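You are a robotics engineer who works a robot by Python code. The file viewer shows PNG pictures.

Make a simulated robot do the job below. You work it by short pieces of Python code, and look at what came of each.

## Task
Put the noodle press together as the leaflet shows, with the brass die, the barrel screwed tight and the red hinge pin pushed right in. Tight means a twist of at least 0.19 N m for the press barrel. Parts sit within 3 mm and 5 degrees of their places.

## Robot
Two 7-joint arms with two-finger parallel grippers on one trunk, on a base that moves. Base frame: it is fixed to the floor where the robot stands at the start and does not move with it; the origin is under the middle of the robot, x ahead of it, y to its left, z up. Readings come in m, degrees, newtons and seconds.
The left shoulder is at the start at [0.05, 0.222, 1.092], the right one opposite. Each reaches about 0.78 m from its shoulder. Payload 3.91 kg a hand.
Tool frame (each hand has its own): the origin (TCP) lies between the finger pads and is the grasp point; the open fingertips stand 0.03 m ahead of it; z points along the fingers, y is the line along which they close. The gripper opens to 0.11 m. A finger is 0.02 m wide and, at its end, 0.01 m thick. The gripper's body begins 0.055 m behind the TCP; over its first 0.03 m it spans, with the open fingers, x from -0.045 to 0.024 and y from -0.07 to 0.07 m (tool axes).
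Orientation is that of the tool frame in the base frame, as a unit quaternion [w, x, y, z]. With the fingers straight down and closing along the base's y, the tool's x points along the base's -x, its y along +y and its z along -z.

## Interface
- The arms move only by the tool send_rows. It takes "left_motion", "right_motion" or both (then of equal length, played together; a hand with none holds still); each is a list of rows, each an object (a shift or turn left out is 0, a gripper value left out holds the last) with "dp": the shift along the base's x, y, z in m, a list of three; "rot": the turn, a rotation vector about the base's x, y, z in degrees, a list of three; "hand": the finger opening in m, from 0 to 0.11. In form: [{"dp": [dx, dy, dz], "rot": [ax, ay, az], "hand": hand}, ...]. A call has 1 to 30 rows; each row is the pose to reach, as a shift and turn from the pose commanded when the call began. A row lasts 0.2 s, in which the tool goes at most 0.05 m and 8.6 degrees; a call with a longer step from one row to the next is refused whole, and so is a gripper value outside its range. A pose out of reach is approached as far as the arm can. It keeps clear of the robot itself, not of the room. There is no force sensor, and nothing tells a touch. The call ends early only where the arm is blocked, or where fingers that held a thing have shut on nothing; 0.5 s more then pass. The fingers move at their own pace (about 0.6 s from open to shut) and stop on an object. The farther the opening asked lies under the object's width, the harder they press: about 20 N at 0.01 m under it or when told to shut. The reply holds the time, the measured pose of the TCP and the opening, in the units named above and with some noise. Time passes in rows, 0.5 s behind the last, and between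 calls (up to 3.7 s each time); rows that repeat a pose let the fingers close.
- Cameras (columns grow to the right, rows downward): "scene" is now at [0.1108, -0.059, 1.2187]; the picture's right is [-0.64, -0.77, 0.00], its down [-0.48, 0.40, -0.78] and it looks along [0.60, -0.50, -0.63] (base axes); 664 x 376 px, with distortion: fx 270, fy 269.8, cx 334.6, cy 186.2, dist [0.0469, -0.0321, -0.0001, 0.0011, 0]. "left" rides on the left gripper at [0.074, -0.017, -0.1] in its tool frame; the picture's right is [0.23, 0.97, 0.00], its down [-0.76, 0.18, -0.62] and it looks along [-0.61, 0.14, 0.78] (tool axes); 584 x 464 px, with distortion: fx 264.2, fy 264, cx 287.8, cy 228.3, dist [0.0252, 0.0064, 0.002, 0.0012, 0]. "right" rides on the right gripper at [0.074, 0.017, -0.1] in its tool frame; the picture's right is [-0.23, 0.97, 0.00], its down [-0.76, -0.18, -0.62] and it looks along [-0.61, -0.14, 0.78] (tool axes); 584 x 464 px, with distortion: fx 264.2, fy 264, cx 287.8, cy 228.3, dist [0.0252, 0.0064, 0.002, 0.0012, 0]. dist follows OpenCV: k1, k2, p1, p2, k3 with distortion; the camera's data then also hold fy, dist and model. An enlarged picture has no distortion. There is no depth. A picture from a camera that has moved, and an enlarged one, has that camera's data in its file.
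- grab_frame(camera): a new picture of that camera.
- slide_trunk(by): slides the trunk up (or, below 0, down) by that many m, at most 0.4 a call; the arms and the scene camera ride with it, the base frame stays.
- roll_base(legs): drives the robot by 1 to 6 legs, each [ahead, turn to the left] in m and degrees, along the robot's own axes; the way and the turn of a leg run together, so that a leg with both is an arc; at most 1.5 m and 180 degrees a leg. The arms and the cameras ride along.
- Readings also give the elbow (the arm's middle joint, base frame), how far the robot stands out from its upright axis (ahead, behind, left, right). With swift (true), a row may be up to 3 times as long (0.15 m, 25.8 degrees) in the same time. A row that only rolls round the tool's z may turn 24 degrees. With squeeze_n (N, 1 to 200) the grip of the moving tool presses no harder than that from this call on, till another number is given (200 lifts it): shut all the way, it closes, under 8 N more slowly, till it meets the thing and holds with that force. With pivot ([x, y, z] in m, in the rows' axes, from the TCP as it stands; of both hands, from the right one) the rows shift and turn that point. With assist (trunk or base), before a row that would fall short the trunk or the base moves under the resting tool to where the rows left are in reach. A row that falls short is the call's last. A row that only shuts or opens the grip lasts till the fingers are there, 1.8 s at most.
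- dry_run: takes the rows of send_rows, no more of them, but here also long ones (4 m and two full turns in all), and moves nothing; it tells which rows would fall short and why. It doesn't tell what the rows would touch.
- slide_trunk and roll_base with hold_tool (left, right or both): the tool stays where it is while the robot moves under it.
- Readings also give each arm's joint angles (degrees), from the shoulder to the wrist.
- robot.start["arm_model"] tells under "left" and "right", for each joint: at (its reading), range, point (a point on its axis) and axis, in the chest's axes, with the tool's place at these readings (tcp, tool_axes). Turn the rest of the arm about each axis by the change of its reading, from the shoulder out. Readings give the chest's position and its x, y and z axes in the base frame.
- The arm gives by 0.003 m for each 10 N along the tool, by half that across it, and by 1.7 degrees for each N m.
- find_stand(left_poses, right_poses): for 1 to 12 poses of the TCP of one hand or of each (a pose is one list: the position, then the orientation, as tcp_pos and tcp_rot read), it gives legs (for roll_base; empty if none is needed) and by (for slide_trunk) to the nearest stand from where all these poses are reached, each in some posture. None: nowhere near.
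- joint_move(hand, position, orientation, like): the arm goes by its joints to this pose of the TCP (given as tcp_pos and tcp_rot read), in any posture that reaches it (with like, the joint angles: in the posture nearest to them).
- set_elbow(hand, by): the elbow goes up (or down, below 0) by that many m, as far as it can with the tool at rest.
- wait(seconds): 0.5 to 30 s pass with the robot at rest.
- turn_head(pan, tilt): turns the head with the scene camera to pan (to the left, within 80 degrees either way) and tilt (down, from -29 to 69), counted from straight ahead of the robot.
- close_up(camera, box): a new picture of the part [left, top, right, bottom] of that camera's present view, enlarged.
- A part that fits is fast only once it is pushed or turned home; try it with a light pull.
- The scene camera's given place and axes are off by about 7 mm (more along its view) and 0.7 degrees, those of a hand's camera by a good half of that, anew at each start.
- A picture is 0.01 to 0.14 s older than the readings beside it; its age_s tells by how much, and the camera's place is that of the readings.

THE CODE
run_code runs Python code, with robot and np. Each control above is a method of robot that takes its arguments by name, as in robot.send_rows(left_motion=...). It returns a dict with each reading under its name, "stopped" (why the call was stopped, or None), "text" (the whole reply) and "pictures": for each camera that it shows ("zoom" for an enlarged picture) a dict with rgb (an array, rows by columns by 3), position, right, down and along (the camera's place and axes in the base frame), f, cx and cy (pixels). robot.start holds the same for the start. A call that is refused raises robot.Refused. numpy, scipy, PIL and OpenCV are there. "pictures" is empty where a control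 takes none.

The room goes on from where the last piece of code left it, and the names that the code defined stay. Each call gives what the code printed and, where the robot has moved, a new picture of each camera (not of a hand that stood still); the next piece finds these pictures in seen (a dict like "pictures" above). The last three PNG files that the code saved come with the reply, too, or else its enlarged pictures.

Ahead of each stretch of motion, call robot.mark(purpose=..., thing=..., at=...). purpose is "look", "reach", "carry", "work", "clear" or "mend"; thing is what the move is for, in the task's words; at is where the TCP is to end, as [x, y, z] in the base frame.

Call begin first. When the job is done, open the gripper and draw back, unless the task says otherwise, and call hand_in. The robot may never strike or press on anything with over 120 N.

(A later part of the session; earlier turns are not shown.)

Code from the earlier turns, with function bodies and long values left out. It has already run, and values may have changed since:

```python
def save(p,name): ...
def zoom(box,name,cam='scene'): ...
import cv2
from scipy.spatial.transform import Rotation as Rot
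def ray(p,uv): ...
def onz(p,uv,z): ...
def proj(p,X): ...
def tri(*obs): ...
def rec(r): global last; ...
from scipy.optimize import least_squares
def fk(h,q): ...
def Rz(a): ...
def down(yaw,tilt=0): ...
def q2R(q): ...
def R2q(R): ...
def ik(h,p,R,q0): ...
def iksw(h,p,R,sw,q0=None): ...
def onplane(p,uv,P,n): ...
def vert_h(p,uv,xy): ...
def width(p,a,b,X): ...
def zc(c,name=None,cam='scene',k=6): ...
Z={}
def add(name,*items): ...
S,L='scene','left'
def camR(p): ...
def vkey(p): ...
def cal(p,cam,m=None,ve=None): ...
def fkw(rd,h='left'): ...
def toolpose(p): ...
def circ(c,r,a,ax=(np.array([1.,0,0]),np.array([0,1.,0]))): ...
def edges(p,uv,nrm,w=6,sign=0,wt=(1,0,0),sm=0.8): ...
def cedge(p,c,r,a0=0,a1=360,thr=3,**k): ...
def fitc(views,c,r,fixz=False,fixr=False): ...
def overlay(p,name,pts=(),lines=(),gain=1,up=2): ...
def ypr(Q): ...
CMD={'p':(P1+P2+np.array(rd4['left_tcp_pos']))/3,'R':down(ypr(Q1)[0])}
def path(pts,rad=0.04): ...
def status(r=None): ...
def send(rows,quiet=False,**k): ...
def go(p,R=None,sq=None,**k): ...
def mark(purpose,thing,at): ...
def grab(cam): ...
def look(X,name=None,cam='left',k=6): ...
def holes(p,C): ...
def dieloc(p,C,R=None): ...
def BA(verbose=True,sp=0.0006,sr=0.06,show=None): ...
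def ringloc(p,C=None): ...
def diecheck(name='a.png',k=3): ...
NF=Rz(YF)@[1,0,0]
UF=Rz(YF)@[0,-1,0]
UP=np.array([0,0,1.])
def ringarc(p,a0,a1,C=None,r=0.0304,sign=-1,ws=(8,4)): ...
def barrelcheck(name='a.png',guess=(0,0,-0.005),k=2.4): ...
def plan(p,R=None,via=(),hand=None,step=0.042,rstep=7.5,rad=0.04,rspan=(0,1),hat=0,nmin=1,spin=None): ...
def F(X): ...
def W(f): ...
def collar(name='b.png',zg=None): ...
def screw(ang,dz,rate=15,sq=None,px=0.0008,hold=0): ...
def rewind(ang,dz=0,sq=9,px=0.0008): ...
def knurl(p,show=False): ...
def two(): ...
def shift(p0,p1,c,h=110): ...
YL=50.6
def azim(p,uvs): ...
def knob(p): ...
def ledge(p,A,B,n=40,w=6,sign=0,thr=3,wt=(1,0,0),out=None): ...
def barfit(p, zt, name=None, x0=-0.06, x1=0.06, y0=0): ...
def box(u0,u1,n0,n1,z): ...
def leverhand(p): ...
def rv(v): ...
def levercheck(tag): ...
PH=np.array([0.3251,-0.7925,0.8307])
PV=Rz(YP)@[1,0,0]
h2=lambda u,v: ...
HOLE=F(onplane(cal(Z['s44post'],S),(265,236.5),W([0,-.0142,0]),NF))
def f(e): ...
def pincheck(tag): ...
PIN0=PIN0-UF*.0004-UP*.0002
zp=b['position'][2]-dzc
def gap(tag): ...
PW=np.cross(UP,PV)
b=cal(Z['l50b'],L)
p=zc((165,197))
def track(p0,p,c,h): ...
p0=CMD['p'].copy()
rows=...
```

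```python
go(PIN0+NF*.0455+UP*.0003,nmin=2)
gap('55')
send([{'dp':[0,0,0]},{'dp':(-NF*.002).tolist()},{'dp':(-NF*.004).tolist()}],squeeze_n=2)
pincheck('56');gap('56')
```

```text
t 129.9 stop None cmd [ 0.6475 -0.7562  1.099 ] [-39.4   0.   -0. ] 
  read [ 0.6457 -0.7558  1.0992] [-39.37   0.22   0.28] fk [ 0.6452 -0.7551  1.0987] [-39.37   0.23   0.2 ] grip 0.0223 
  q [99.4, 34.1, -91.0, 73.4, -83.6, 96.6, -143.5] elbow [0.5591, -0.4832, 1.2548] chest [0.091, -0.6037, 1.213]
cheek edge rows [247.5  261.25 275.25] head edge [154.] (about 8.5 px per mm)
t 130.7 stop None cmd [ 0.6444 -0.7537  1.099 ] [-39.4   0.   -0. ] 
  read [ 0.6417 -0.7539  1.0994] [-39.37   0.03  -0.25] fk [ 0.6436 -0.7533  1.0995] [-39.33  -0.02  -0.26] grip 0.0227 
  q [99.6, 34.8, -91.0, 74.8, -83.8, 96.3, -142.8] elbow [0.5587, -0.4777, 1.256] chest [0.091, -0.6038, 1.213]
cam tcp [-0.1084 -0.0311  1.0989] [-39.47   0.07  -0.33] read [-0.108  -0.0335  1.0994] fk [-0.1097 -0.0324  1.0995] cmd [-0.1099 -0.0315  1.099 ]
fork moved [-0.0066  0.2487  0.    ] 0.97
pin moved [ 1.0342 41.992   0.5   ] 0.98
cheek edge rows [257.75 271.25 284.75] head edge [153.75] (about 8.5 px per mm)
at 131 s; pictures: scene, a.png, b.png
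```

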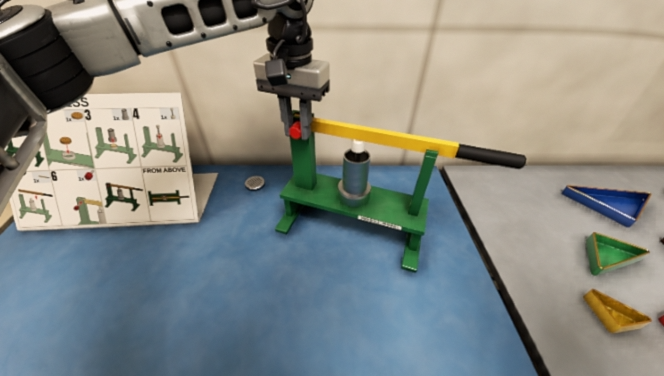

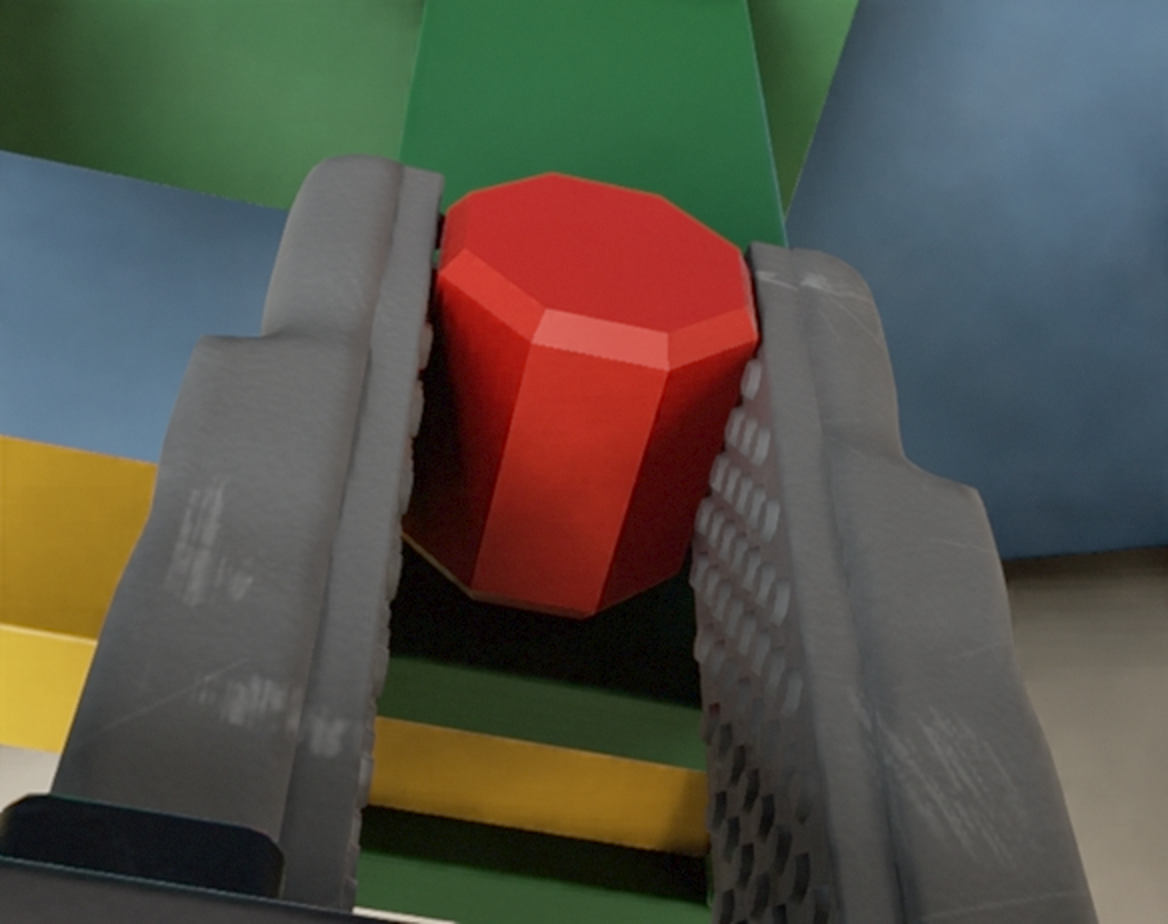

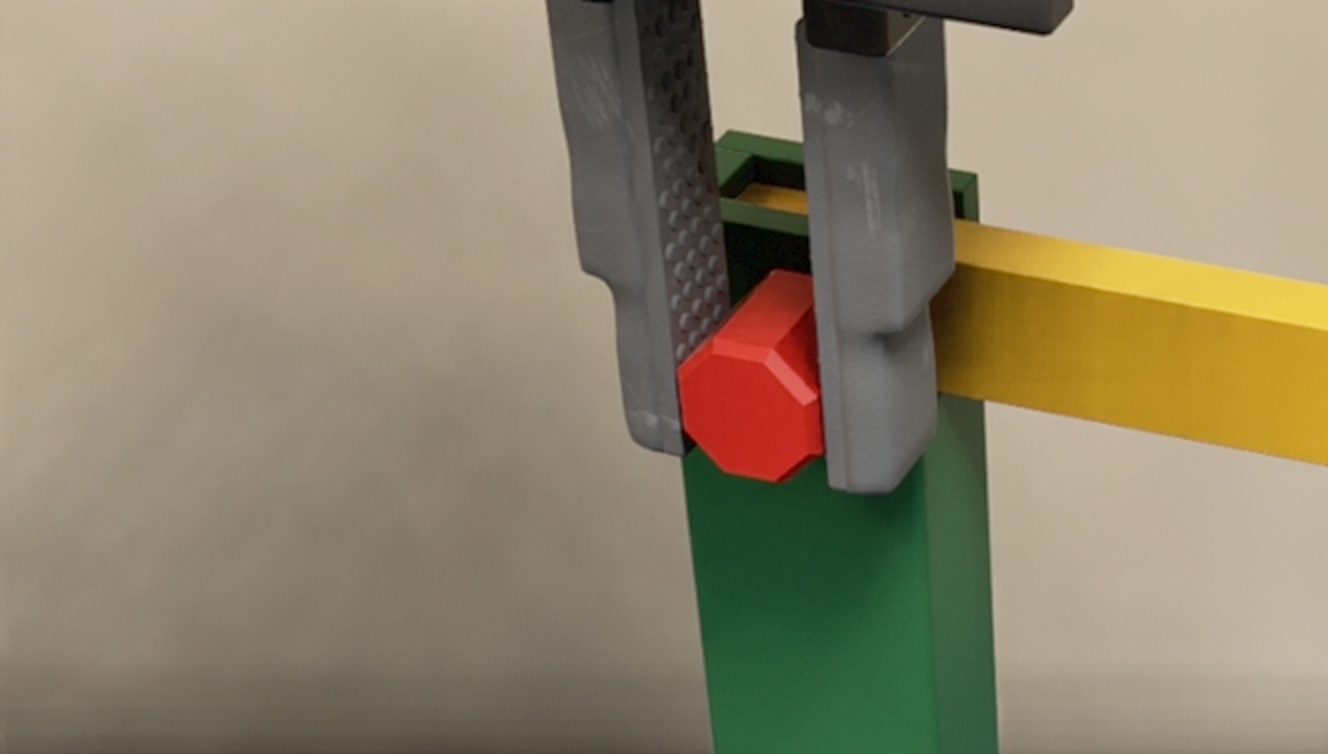

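```python
p0=CMD['p'].copy()
rows=[{'dp':(PIN0+NF*s_+UP*.0003-UF*.0002-p0).tolist()} for s_ in (.043,.0455,.0472)]
send(rows,squeeze_n=16)
gap('57')
mark('clear','red hinge pin',W([-0.11,-0.2,1.13]))
send([{'hand':0.046}])
pincheck('58');gap('58')
```

```text
t 131.6 stop None cmd [ 0.6489 -0.7571  1.099 ] [-39.4   0.   -0. ] 
  read [ 0.6452 -0.7554  1.0999] [-39.37   0.25   0.03] fk [ 0.6452 -0.756   1.0995] [-39.53   0.26   0.01] grip 0.0223 
  q [99.5, 33.8, -91.0, 73.0, -83.7, 96.7, -143.8] elbow [0.5545, -0.4851, 1.2532] chest [0.0902, -0.6038, 1.2124]
cheek edge rows [241.5 255.  268.5] head edge [153.5] (about 8.5 px per mm)
t 132.2 stop None cmd [ 0.6489 -0.7571  1.099 ] [-39.4   0.   -0. ] 
  read [ 0.6479 -0.7581  1.0988] [-39.52  -0.03   0.25] fk [ 0.6476 -0.758   1.0989] [-39.5   -0.14   0.23] grip 0.0461 
  q [99.4, 33.7, -90.8, 72.3, -83.6, 96.5, -144.3] elbow [0.5577, -0.4881, 1.2558] chest [0.0905, -0.6046, 1.2118]
cam tcp [-0.1098 -0.0273  1.0986] [-39.44  -0.11   0.14] read [-0.1087 -0.026   1.0988] fk [-0.1086 -0.0263  1.0989] cmd [-0.1101 -0.0258  1.099 ]
fork moved [-45.1708 -82.4697   0.    ] 0.81
pin moved [ 2.2612 40.8693  0.5   ] 0.86
cheek edge rows [209.   223.25 237.5 ] head edge [170.25] (about 8.5 px per mm)
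at 132 s; pictures: scene, left, a.png, b.png
```

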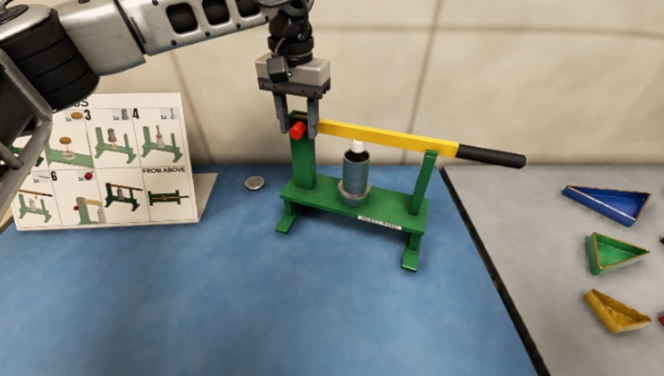

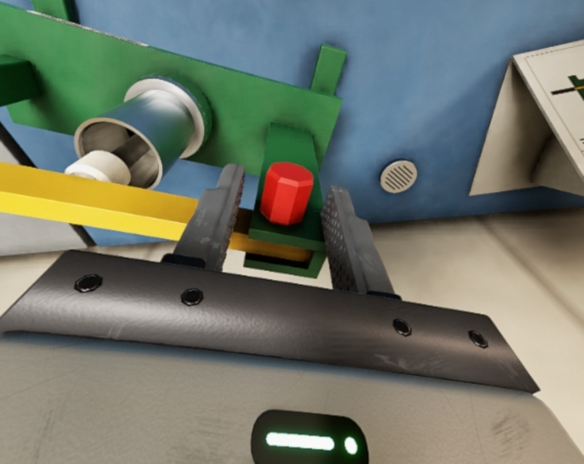

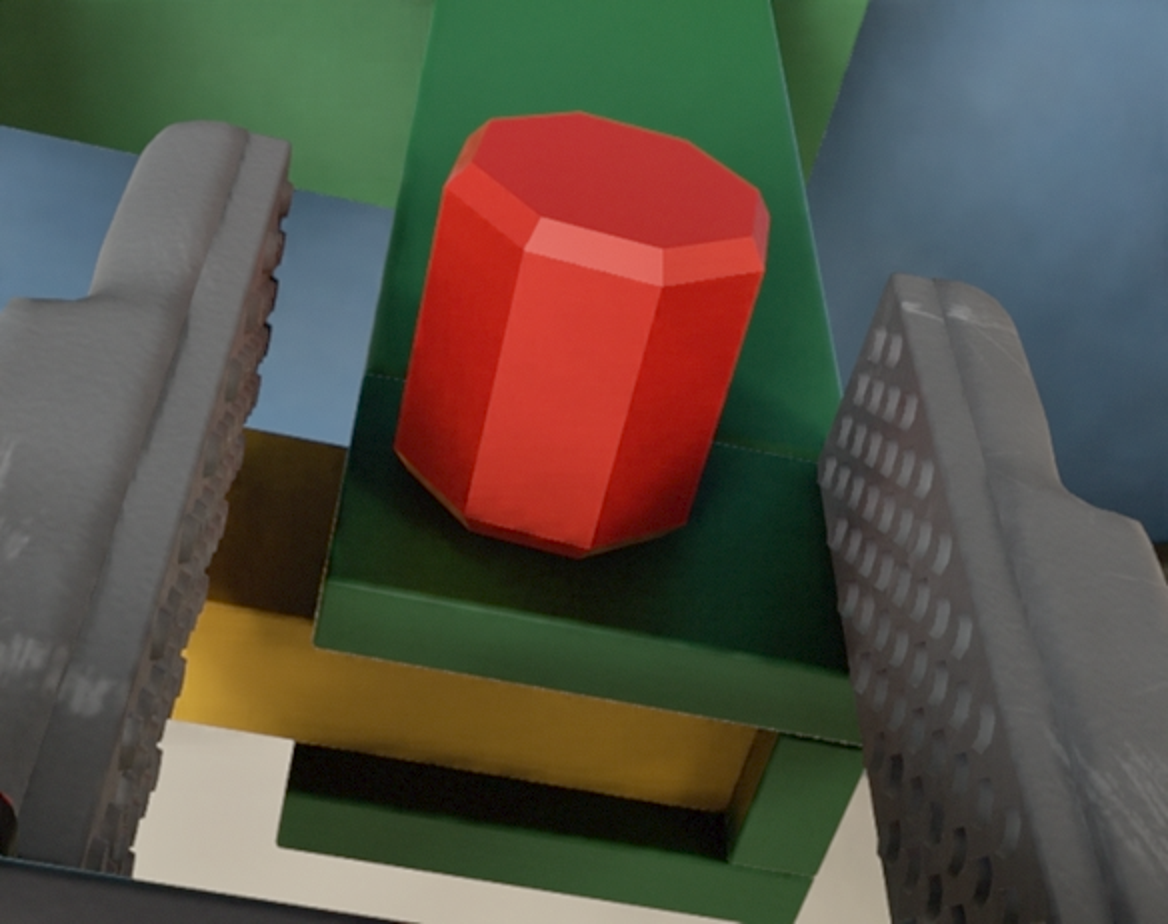

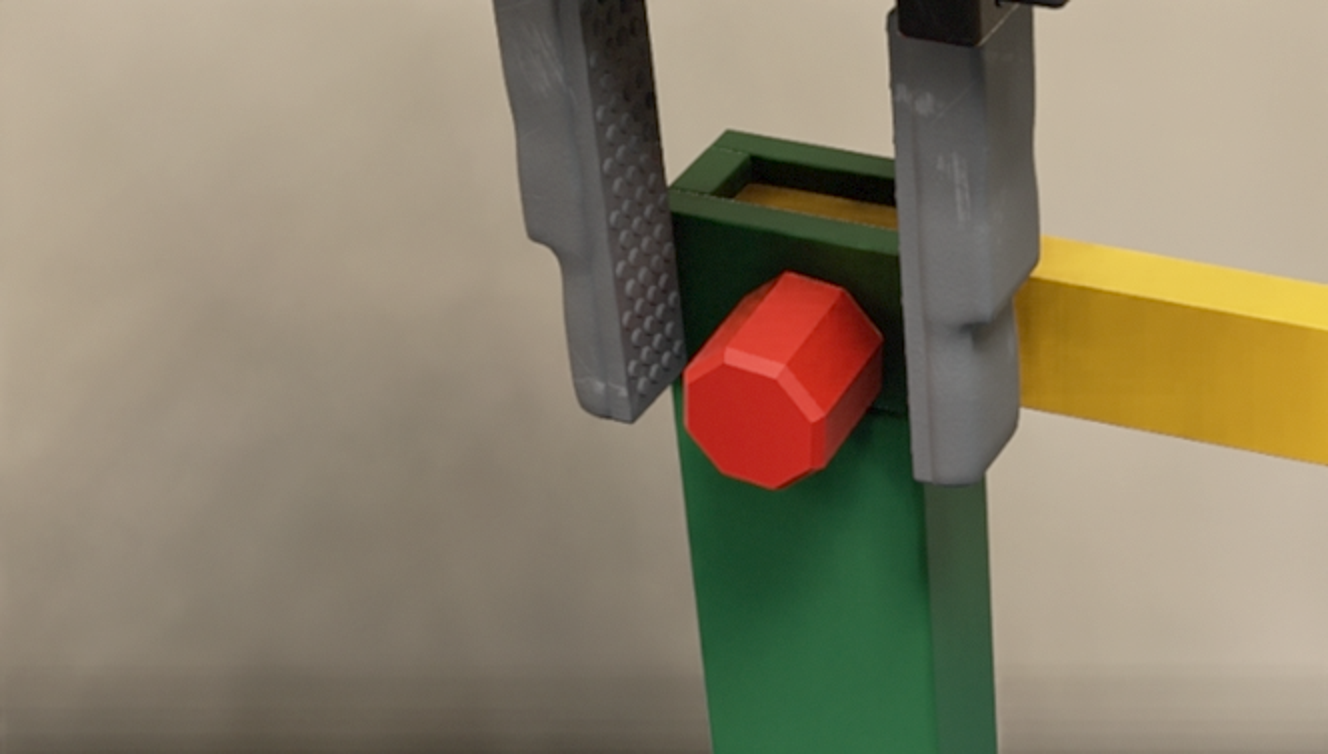

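```python
a=cal(Z['s58'],S);pl_=Z['l58']
ff=[((276,846),(-.094,.0143,1.0941)),((313,647),(-.094,-.0076,1.0941)),((727,860),(-.130,.0074,1.0941)),((862,746),(-.138,-.0075,1.0941)),((365,374),(-.0942,-.0141,1.0662)),((328,581),(-.0942,-.0141,1.094))]
def V8(k,x,r):
    t=np.radians(22.5+45*k);return np.array([r*np.sin(t),x,r*np.cos(t)])   # k=0: top, +u side
hs=[((662,286),-1,-.011,0),((524,250),0,-.011,0),((594,550),-1,.011,0),((465,518),0,.011,0),((663,250),-1,-.013,1),((540,217),0,-.013,1),((754,236),-2,-.013,1),((762,192),-3,-.013,1),((689,140),-4,-.013,1),((580,111),3,-.013,1),((492,120),2,-.013,1),((470,163),1,-.013,1),((394,449),1,.011,0),((445,187),1,-.011,0),((763,270),-2,-.011,0),((687,524),-2,.011,0)]
ss=[((726,347),-1,-.011,0),((783,363),0,-.011,0),((788,271),-1,.011,0),((842,287),0,.011,0),((723,363),-1,-.013,1),((774,378),0,-.013,1),((812,424),1,-.013,1),((812,466),2,-.013,1),((774,488),3,-.013,1),((722,473),-4,-.013,1),((686,428),-3,-.013,1),((686,386),-2,-.013,1),((882,338),1,.011,0)]
def f(x):
    b=cal(pl_,L,ve=x[6:]);R_=Rot.from_rotvec(x[3:6]).as_matrix();r=[proj(b,W(X))-h2(*uv) for uv,X in ff]
    for p,lst in ((b,hs),(a,ss)): r+=[proj(p,W(x[:3]+R_@V8(k,xx,.0113 if c else .0125)))-h2(*uv) for uv,k,xx,c in lst]
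    return np.r_[np.concatenate(r),x[6:9]/.0012,x[9:]/np.radians(.12)]
s=least_squares(f,np.r_[-.11,-.0275,1.078,np.zeros(9)],x_scale=.001);x=s.x;R_=Rot.from_rotvec(x[3:6]).as_matrix()
print('rms px',np.sqrt(np.mean(s.fun**2)),'rot (pitch, roll, yaw)',np.degrees(x[3:6]))
print('head underside minus hole mouth, mm',(x[:3]+R_@[0,.013,0]-HOLE)*1000,'head centre',(x[:3]-HOLE+[0,.013,0])*1000)
```

```text
rms px 0.9150866734960885 rot (pitch, roll, yaw) [3.6982 7.7339 0.8715]
head underside minus hole mouth, mm [ 0.4509 -1.7786  0.0076] head centre [ 0.5914 -1.7501 -0.8416]
at 132 s; pictures: none, as the robot has not moved
```

```python
tg=W([-0.106,-0.031,1.145])
rows=plan(tg,down(YL),via=[CMD['p']-NF*.004+UP*.036],rspan=(0.55,1),rstep=22,rad=.004)
rows=[{'dp':(-NF*.002+UP*.015).tolist()},{'dp':(-NF*.004+UP*.034).tolist()}]
d1=-NF*.004+UP*.034;d2=tg-CMD['p']
rows+=[{'dp':(d1+(d2-d1)*min(1,(i+1)/4)).tolist(),'rot':[0,0,90*(i+1)/11],'hand':0.08} for i in range(11)]
dr=robot.dry_run(left_motion=rows);assert dr['text'].startswith('every'),dr['text']
mark('look','red hinge pin',tg)
send(rows)
Z['l59']=look(W([-.11,-.01,1.08]),None,k=3.6);overlay(Z['l59'],'a.png',gain=1.5);print(F(cal(Z['l59'],L)['position']))
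Z['s59']=zc((300,128),'b.png')
```

```text
t 135.1 stop None cmd [ 0.6423 -0.757   1.145 ] [50.6  0.   0. ] 
  read [ 0.641  -0.7567  1.1446] [50.67  0.1   0.05] fk [ 0.6408 -0.7573  1.1443] [50.72  0.17  0.11] grip 0.0805 
  q [106.8, 32.5, -94.8, 71.0, -77.9, 98.8, -54.2] elbow [0.5497, -0.49, 1.2875] chest [0.0903, -0.6049, 1.213]
[-0.0291 -0.0149  1.2433]
at 135 s; pictures: scene, left, a.png, b.png
```

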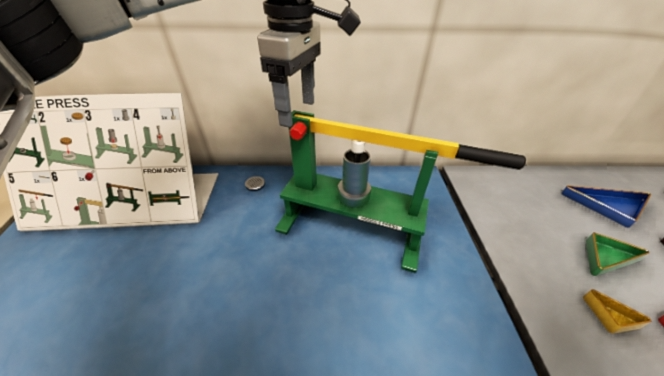

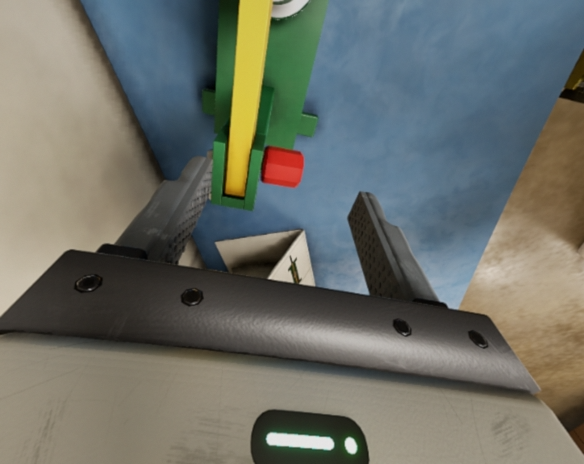

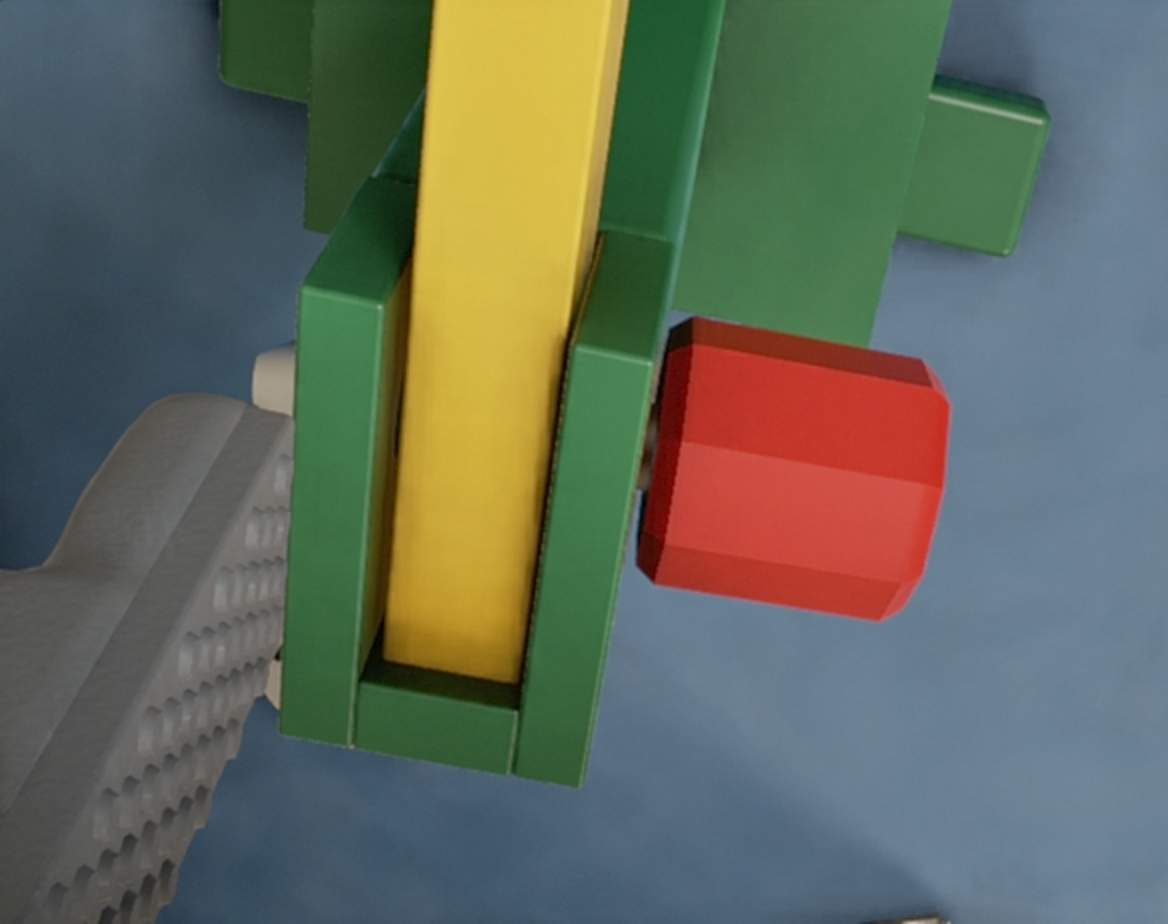

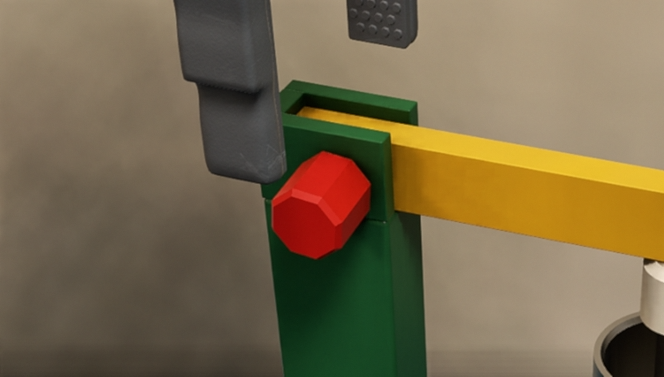

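```python
Z['l59b']=zc((262,167),None,'left')
r=rec(robot.wait(seconds=3))
Z['l60b']=zc((262,167),None,'left');Z['s60']=zc((300,128))
overlay({'rgb':np.concatenate([Z['l59b']['rgb'][70:400],Z['l60b']['rgb'][70:400]],0)},'a.png',gain=1.5)
overlay({'rgb':np.concatenate([Z['s59']['rgb'][70:280,240:440],Z['s60']['rgb'][70:280,240:440]],1)},'b.png',gain=1.3,up=3)
```

```text
at 138 s; pictures: scene, a.png, b.png
```

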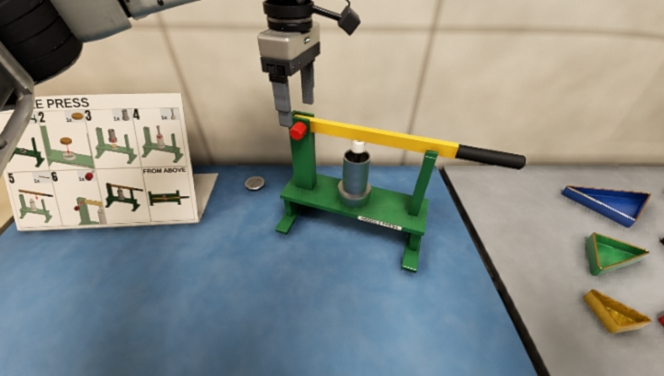

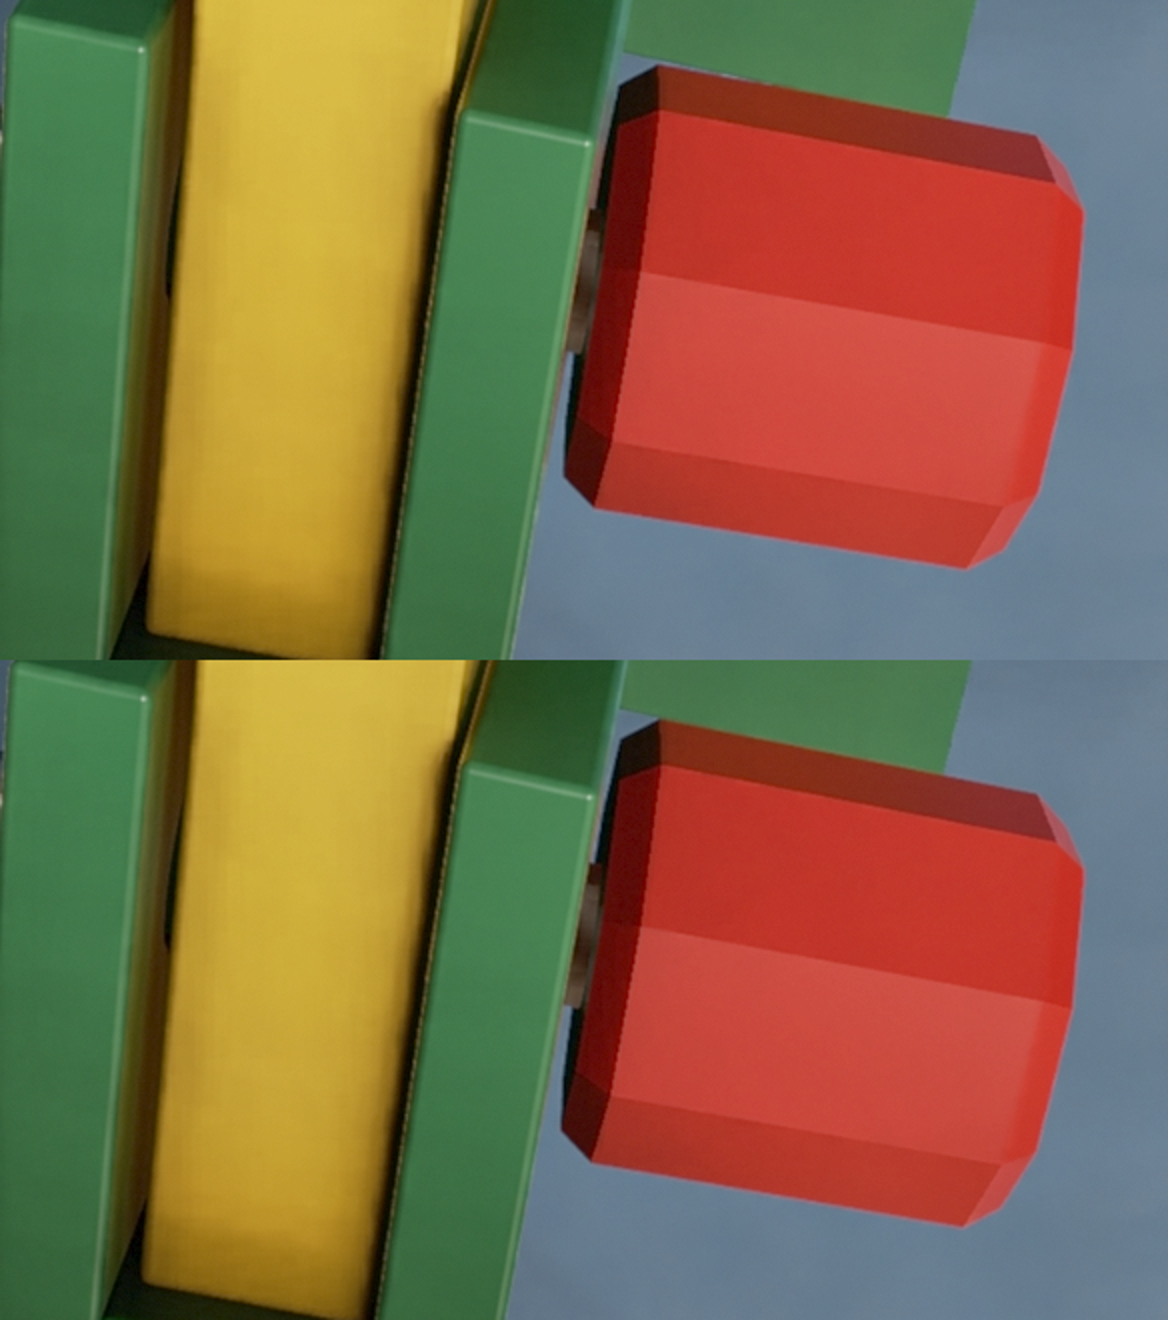

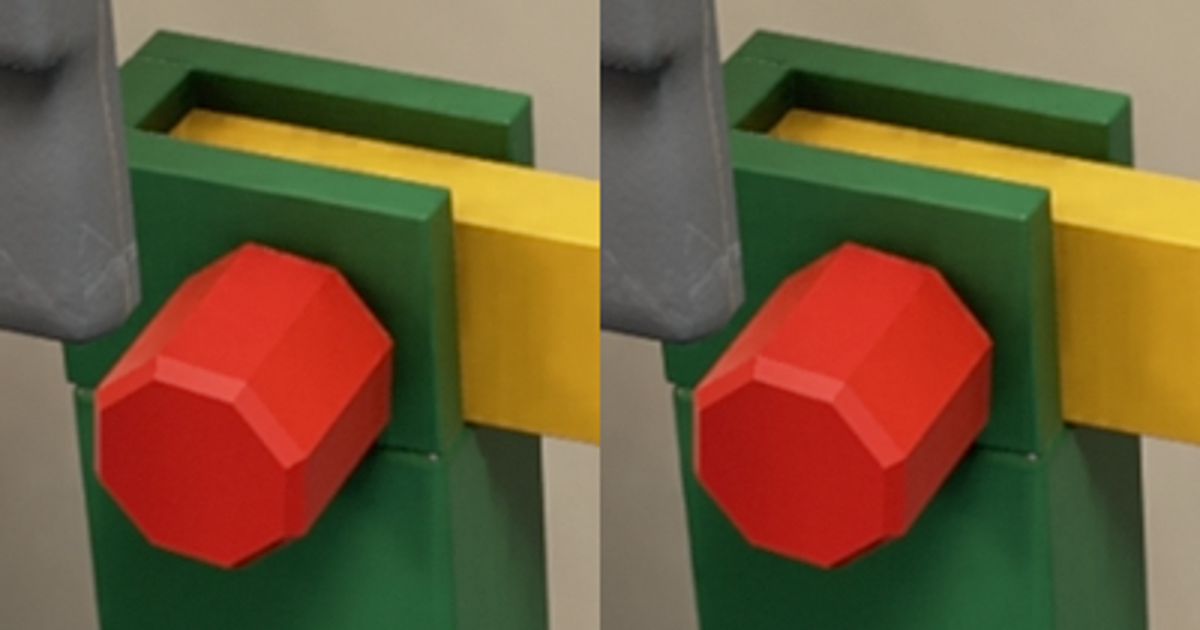

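```python
h3=lambda u,v:((u+.5)/3-.5+240,(v+.5)/3-.5+70);hb=lambda u,v:((u+.5)/2-.5,(v+.5)/2-.5+70)
a=cal(Z['s59'],S)
ff2=[(Z['l59'],h2(278,735),(-.138,.0143,1.0941)),(Z['l59'],h2(583,787),(-.138,-.0143,1.0941)),(Z['l59'],h2(351,748),(-.138,.0074,1.0941)),(Z['l59'],h2(509,775),(-.138,-.0074,1.0941)),(Z['l59b'],hb(588,143),(-.0944,-.0138,1.094)),(Z['l59b'],hb(141,48),(-.0944,.0078,1.094)),(Z['l59'],h2(670,240),(-.094,-.0141,1.0665)),(Z['l59'],h2(370,177),(-.094,.0143,1.0665))]
hs2=[((659,65),2,.011,0),((659,110),1,.011,0),((640,272),0,.011,0),((611,441),-1,.011,0),((596,508),-2,.011,0),((1037,135),2,-.011,0),((1055,183),1,-.011,0),((1001,507),-1,-.011,0),((966,570),-2,-.011,0),((1084,211),1,-.013,1),((1072,349),0,-.013,1),((1037,497),-1,-.013,1),((1005,549),-2,-.013,1),((619,87),2,.013,1),((617,127),1,.013,1),((564,475),-2,.013,1)]
ss2=[((158,355),-1,-.011,0),((246,383),0,-.011,0),((250,241),-1,.011,0),((333,268),0,.011,0),((155,377),-1,-.013,1),((232,403),0,-.013,1),((287,470),1,-.013,1),((287,536),2,-.013,1),((228,568),3,-.013,1),((150,543),-4,-.013,1),((97,474),-3,-.013,1),((99,410),-2,-.013,1),((392,346),1,.011,0),((389,417),2,.011,0),((307,456),1,-.011,0)]
sf=[((159,30),(-.138,.0143,1.0941)),((532,95),(-.094,.0143,1.0941)),((192,69),(-.130,.0074,1.0941)),((429,221),(-.0943,-.014,1.094))]
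def f(x):
    R_=Rot.from_rotvec(x[3:6]).as_matrix();aa=cal(Z['s59'],S,ve=np.r_[x[12:15],0,0,0]);b=cal(Z['l59b'],L,ve=x[6:12])
    r=[proj(cal(p,L,ve=x[6:12]),W(X))-uv for p,uv,X in ff2]+[proj(aa,W(X))-h3(*uv) for uv,X in sf]
    for p,lst,hh in ((b,hs2,hb),(aa,ss2,h3)): r+=[proj(p,W(x[:3]+R_@V8(k,xx,.0113 if c else .0125)))-hh(*uv) for uv,k,xx,c in lst]
    return np.r_[np.concatenate(r),x[6:9]/.0015,x[9:12]/np.radians(.12),x[12:15]/.0004]
s=least_squares(f,np.r_[-.11,-.0275,1.078,np.zeros(12)],x_scale=.001);x=s.x;R_=Rot.from_rotvec(x[3:6]).as_matrix()
print('rms px',np.sqrt(np.mean(s.fun**2)),'rot (pitch, roll, yaw)',np.degrees(x[3:6]),'axis tilt',np.degrees(np.arccos(R_[1,1])),x[6:9]*1000,x[12:]*1000)
print('head underside minus hole mouth, mm',(x[:3]+R_@[0,.013,0]-[-.11,-.0143,1.0783])*1000)
print('lever joint',F(onplane(cal(p:=zc((450,142)),S),track(Z['s44rest'],p,(386,218),25),W([0,-.0062,0]),NF)))
```

```text
rms px 1.092131556921324 rot (pitch, roll, yaw) [2.3739 7.6404 1.3096] axis tilt 2.709179170342508 [0.6521 0.0542 0.828 ] [ 0.0111  0.0057 -0.0691]
head underside minus hole mouth, mm [ 0.3808 -1.199  -0.8614]
lever joint [ 0.1704 -0.0062  1.0903]
at 138 s; pictures: 342_zoom.png
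```

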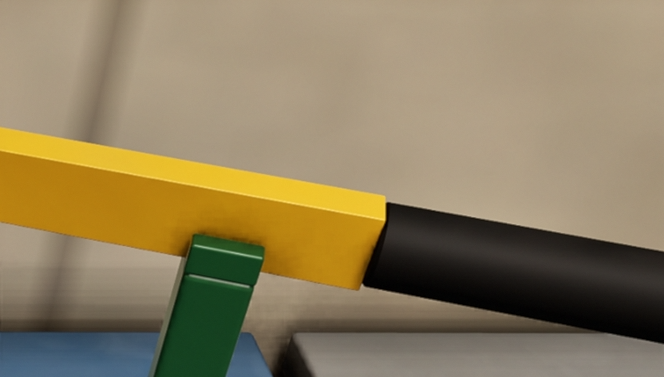

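```python
p0=CMD['p'].copy()
pts=[(-.108,-.043,1.145),(-.110,-.057,1.143),(-.110,-.064,1.136),(-.110,-.065,1.125),(-.110,-.064,1.111),(-.110,-.061,1.101),(-.110,-.056,1.100),(-.110,-.052,1.100),(-.110,-.049,1.100),(-.110,-.047,1.100)]
rows=[{'dp':(W(q)-p0).tolist(),'hand':0.0} for q in pts]
dr=robot.dry_run(left_motion=rows);assert dr['text'].startswith('every'),dr['text']
mark('work','red hinge pin',W([-.110,-.050,1.100]))
send(rows,squeeze_n=40)
def side(tag,name):
    p=Z['l'+tag]=look(W([-.11,-.017,1.083]),None,k=5);overlay(p,name,gain=1.5);print('cam',F(cal(p,L)['position']),'tcp',F(toolpose(p)[0]),F(last['left_tcp_pos']))
    Z['s'+tag]=zc((300,128),'b.png')
side('61','a.png')
```

```text
t 140.3 stop None cmd [ 0.6325 -0.7438  1.1   ] [50.6  0.   0. ] 
  read [ 0.6291 -0.7411  1.1014] [50.41  0.31  0.15] fk [ 0.6295 -0.7411  1.1008] [50.4   0.4   0.09] grip 0.0 
  q [102.8, 37.2, -95.5, 79.9, -80.3, 94.5, -50.8] elbow [0.5557, -0.4636, 1.2691] chest [0.0898, -0.6029, 1.2131]
cam [-0.0332 -0.033   1.1993] tcp [-0.1085 -0.0493  1.1007] [-0.1099 -0.0513  1.1014]
at 140 s; pictures: scene, left, a.png, b.png
```

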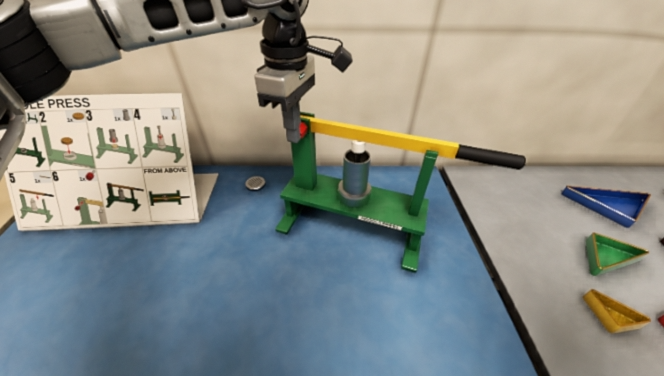

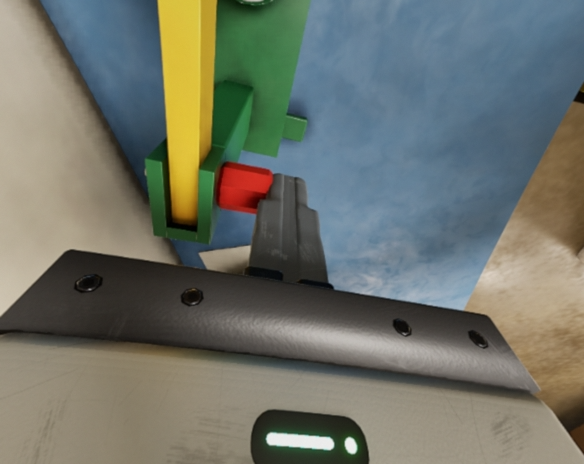

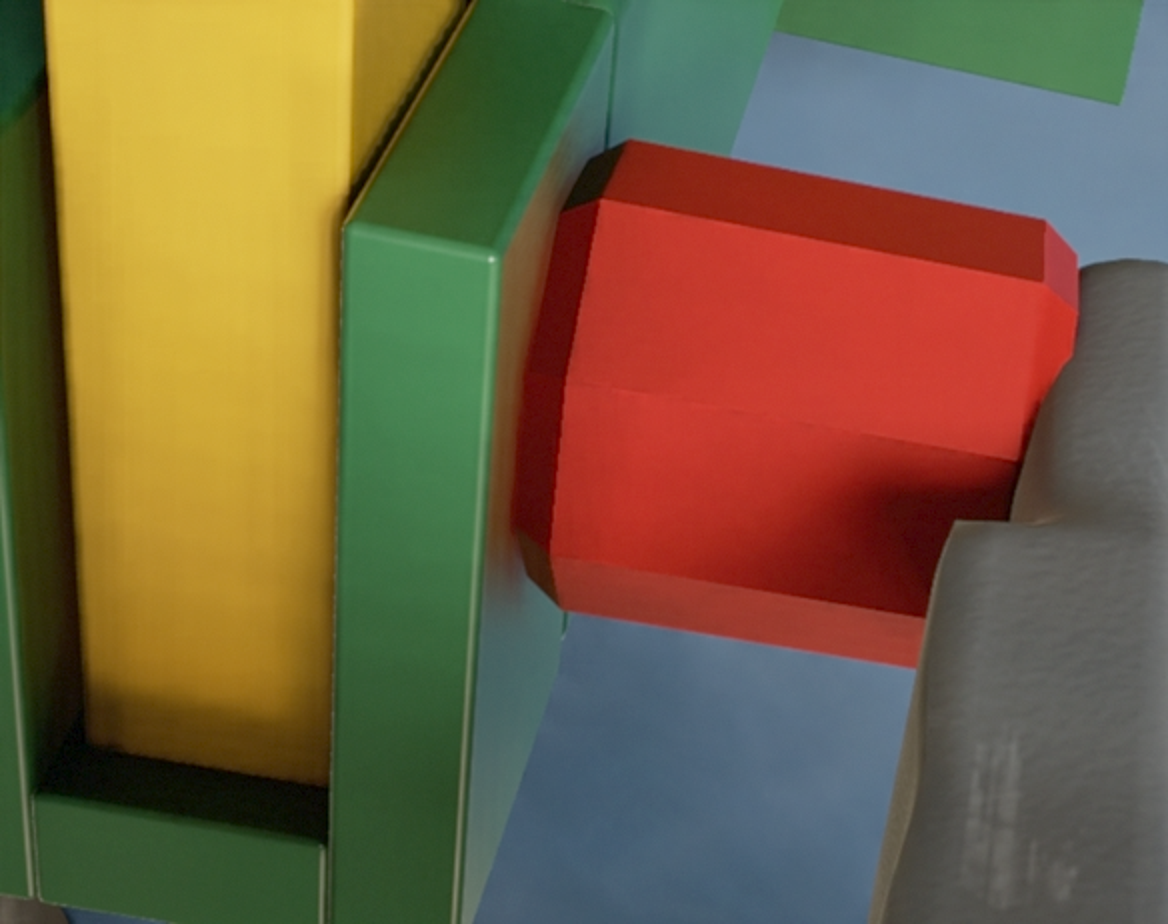

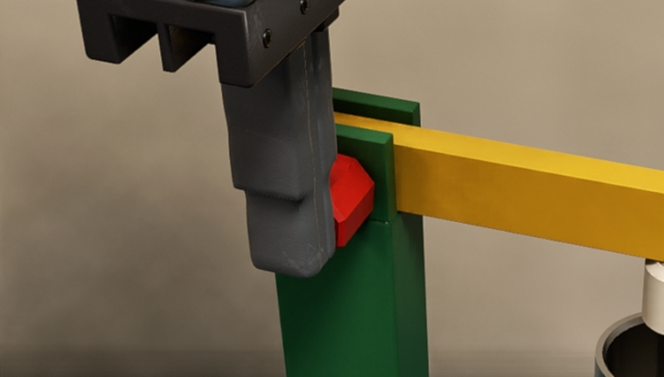

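```python
def sidefit(p,ff,hs):
    def f(x):
        R_=Rot.from_rotvec(x[3:6]).as_matrix();b=cal(p,L,ve=x[6:12])
        r=[proj(b,W(X))-h2(*uv) for uv,X in ff]+[proj(b,W(x[:3]+R_@V8(k,xx,.0113 if c else .0125)))-h2(*uv) for uv,k,xx,c in hs]
        return np.r_[np.concatenate(r),x[6:9]/.0015,x[9:12]/np.radians(.12),(x[2]-1.0778)/.0006]
    s=least_squares(f,np.r_[-.11,-.0275,1.078,np.zeros(9)],x_scale=.001);x=s.x;R_=Rot.from_rotvec(x[3:6]).as_matrix()
    print('rms px',np.sqrt(np.mean(s.fun**2)),'rot',np.degrees(x[3:6]),'underside mm',(x[:3]+R_@[0,.013,0]-[-.11,-.0143,1.0783])*1000,x[6:9]*1000)
ff3=[((492,260),(-.0944,-.0138,1.094)),((343,223),(-.094,-.0074,1.0941)),((613,9),(-.094,-.0142,1.0665)),((567,620),(-.138,-.0143,1.0665)),((35,793),(-.130,.0074,1.0941)),((328,842),(-.130,-.0074,1.0941))]
hs3=[((629,139),2,.011,0),((602,198),1,.011,0),((566,381),0,.011,0),((551,557),-1,.011,0),((561,611),-2,.011,0),((1046,219),2,-.011,0),((1044,282),1,-.011,0),((1079,253),2,-.013,1),((1078,313),1,-.013,1),((590,160),2,.013,1),((561,211),1,.013,1),((514,531),-1,.013,1),((527,575),-2,.013,1)]
sidefit(Z['l61'],ff3,hs3)
```

```text
rms px 3.595817877698311 rot [0.6562 8.2796 0.3829] underside mm [ 0.0893 -0.2722 -0.6242] [-0.4651 -0.6089 -0.3608]
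at 140 s; pictures: none, as the robot has not moved
```

```python
p0=CMD['p'].copy()
mark('clear','red hinge pin',W([-0.13,-0.20,1.13]))
send([{'dp':(-NF*d_).tolist()} for d_ in (.0015,.003,.005,.008,.014)])
side('62','a.png')
```

```text
t 141.7 stop None cmd [ 0.6217 -0.7349  1.1   ] [50.6  0.   0. ] 
  read [ 0.6209 -0.7355  1.0984] [50.57 -0.05 -0.15] fk [ 0.6211 -0.7348  1.0988] [50.37  0.07 -0.07] grip 0.0 
  q [103.0, 39.5, -95.3, 84.5, -80.4, 94.0, -48.5] elbow [0.5552, -0.4533, 1.2635] chest [0.0918, -0.6043, 1.213]
cam [-0.0336 -0.0465  1.1983] tcp [-0.1088 -0.0622  1.0994] [-0.109  -0.0612  1.0984]
at 142 s; pictures: scene, left, a.png, b.png
```

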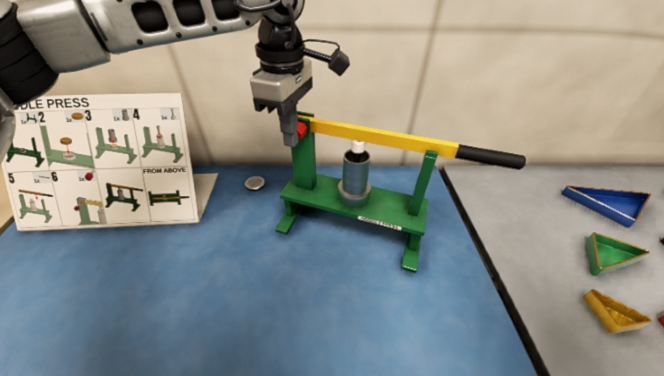

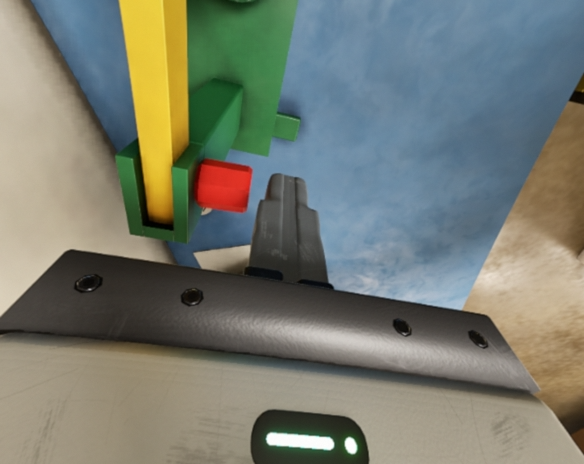

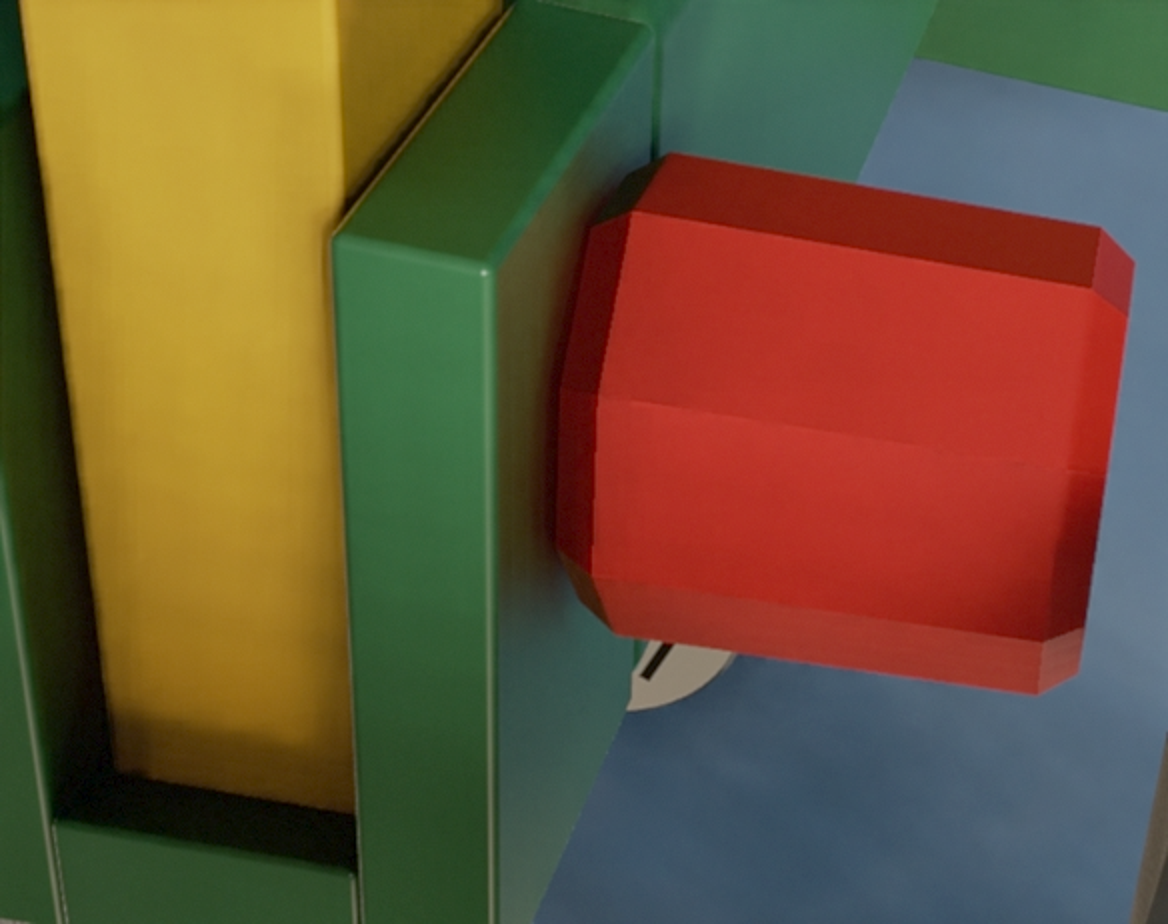

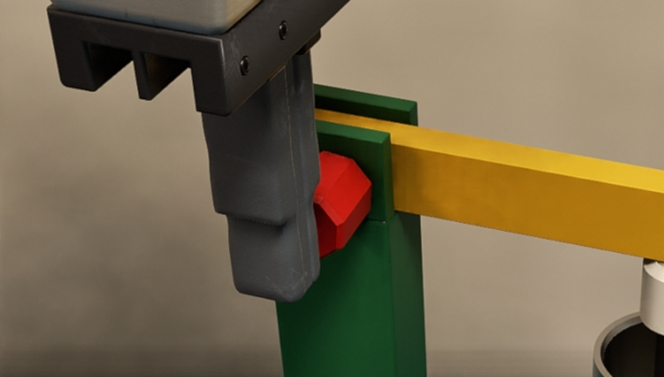

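```python
ff4=[((486,272),(-.0944,-.0138,1.094)),((333,233),(-.094,-.0074,1.0941)),((655,24),(-.094,-.0142,1.0665)),((54,817),(-.130,.0074,1.0941)),((356,871),(-.130,-.0074,1.0941))]
hs4=[((669,153),2,.011,0),((633,210),1,.011,0),((599,398),0,.011,0),((591,577),-1,.011,0),((615,635),-2,.011,0),((1100,227),2,-.011,0),((1091,289),1,-.011,0),((1134,264),2,-.013,1),((1127,320),1,-.013,1),((628,176),2,.013,1),((591,227),1,.013,1),((557,552),-1,.013,1),((1043,642),-1,-.011,0),((1038,696),-2,-.011,0),((1083,627),-1,-.013,1),((1079,673),-2,-.013,1)]
sidefit(Z['l62'],ff4,hs4)
go(W([-0.16,-0.20,1.13]),via=[CMD['p']-NF*.06],hand=0.11,hat=0.45,step=.035)
Z['s63']=zc((300,128))
overlay({'rgb':np.concatenate([Z['s60']['rgb'][70:280,240:440],Z['s63']['rgb'][70:280,240:440]],1)},'b.png',gain=1.3,up=3)
Z['s63all']=zc((400,190),'a.png',k=2.1)
_,X=collar('c.png',zg=0.9466)
print('lever joint',F(onplane(cal(p:=zc((450,142)),S),track(Z['s44rest'],p,(386,218),25),W([0,-.0062,0]),NF)))
```

```text
rms px 1.0937374449652075 rot [2.9106 7.9762 1.3641] underside mm [ 0.2542 -0.4374 -1.252 ] [ 1.9898 -0.8687 -0.3171]
t 143.4 stop None cmd [ 0.546 -0.608  1.13 ] [50.6  0.   0. ] 
  read [ 0.5468 -0.6101  1.1297] [50.41 -0.31 -0.15] fk [ 0.5457 -0.6096  1.1293] [50.46 -0.22 -0.15] grip 0.1099 
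  q [111.4, 64.5, -93.3, 117.3, -74.5, 99.7, -39.4] elbow [0.5255, -0.328, 1.2632] chest [0.0912, -0.6046, 1.2121]
collar [0.0003 0.     0.9465] r 0.0351 (0.009, 56)
lever joint [ 0.1705 -0.0062  1.0902]
at 143 s; pictures: scene, left, b.png, a.png, c.png
```

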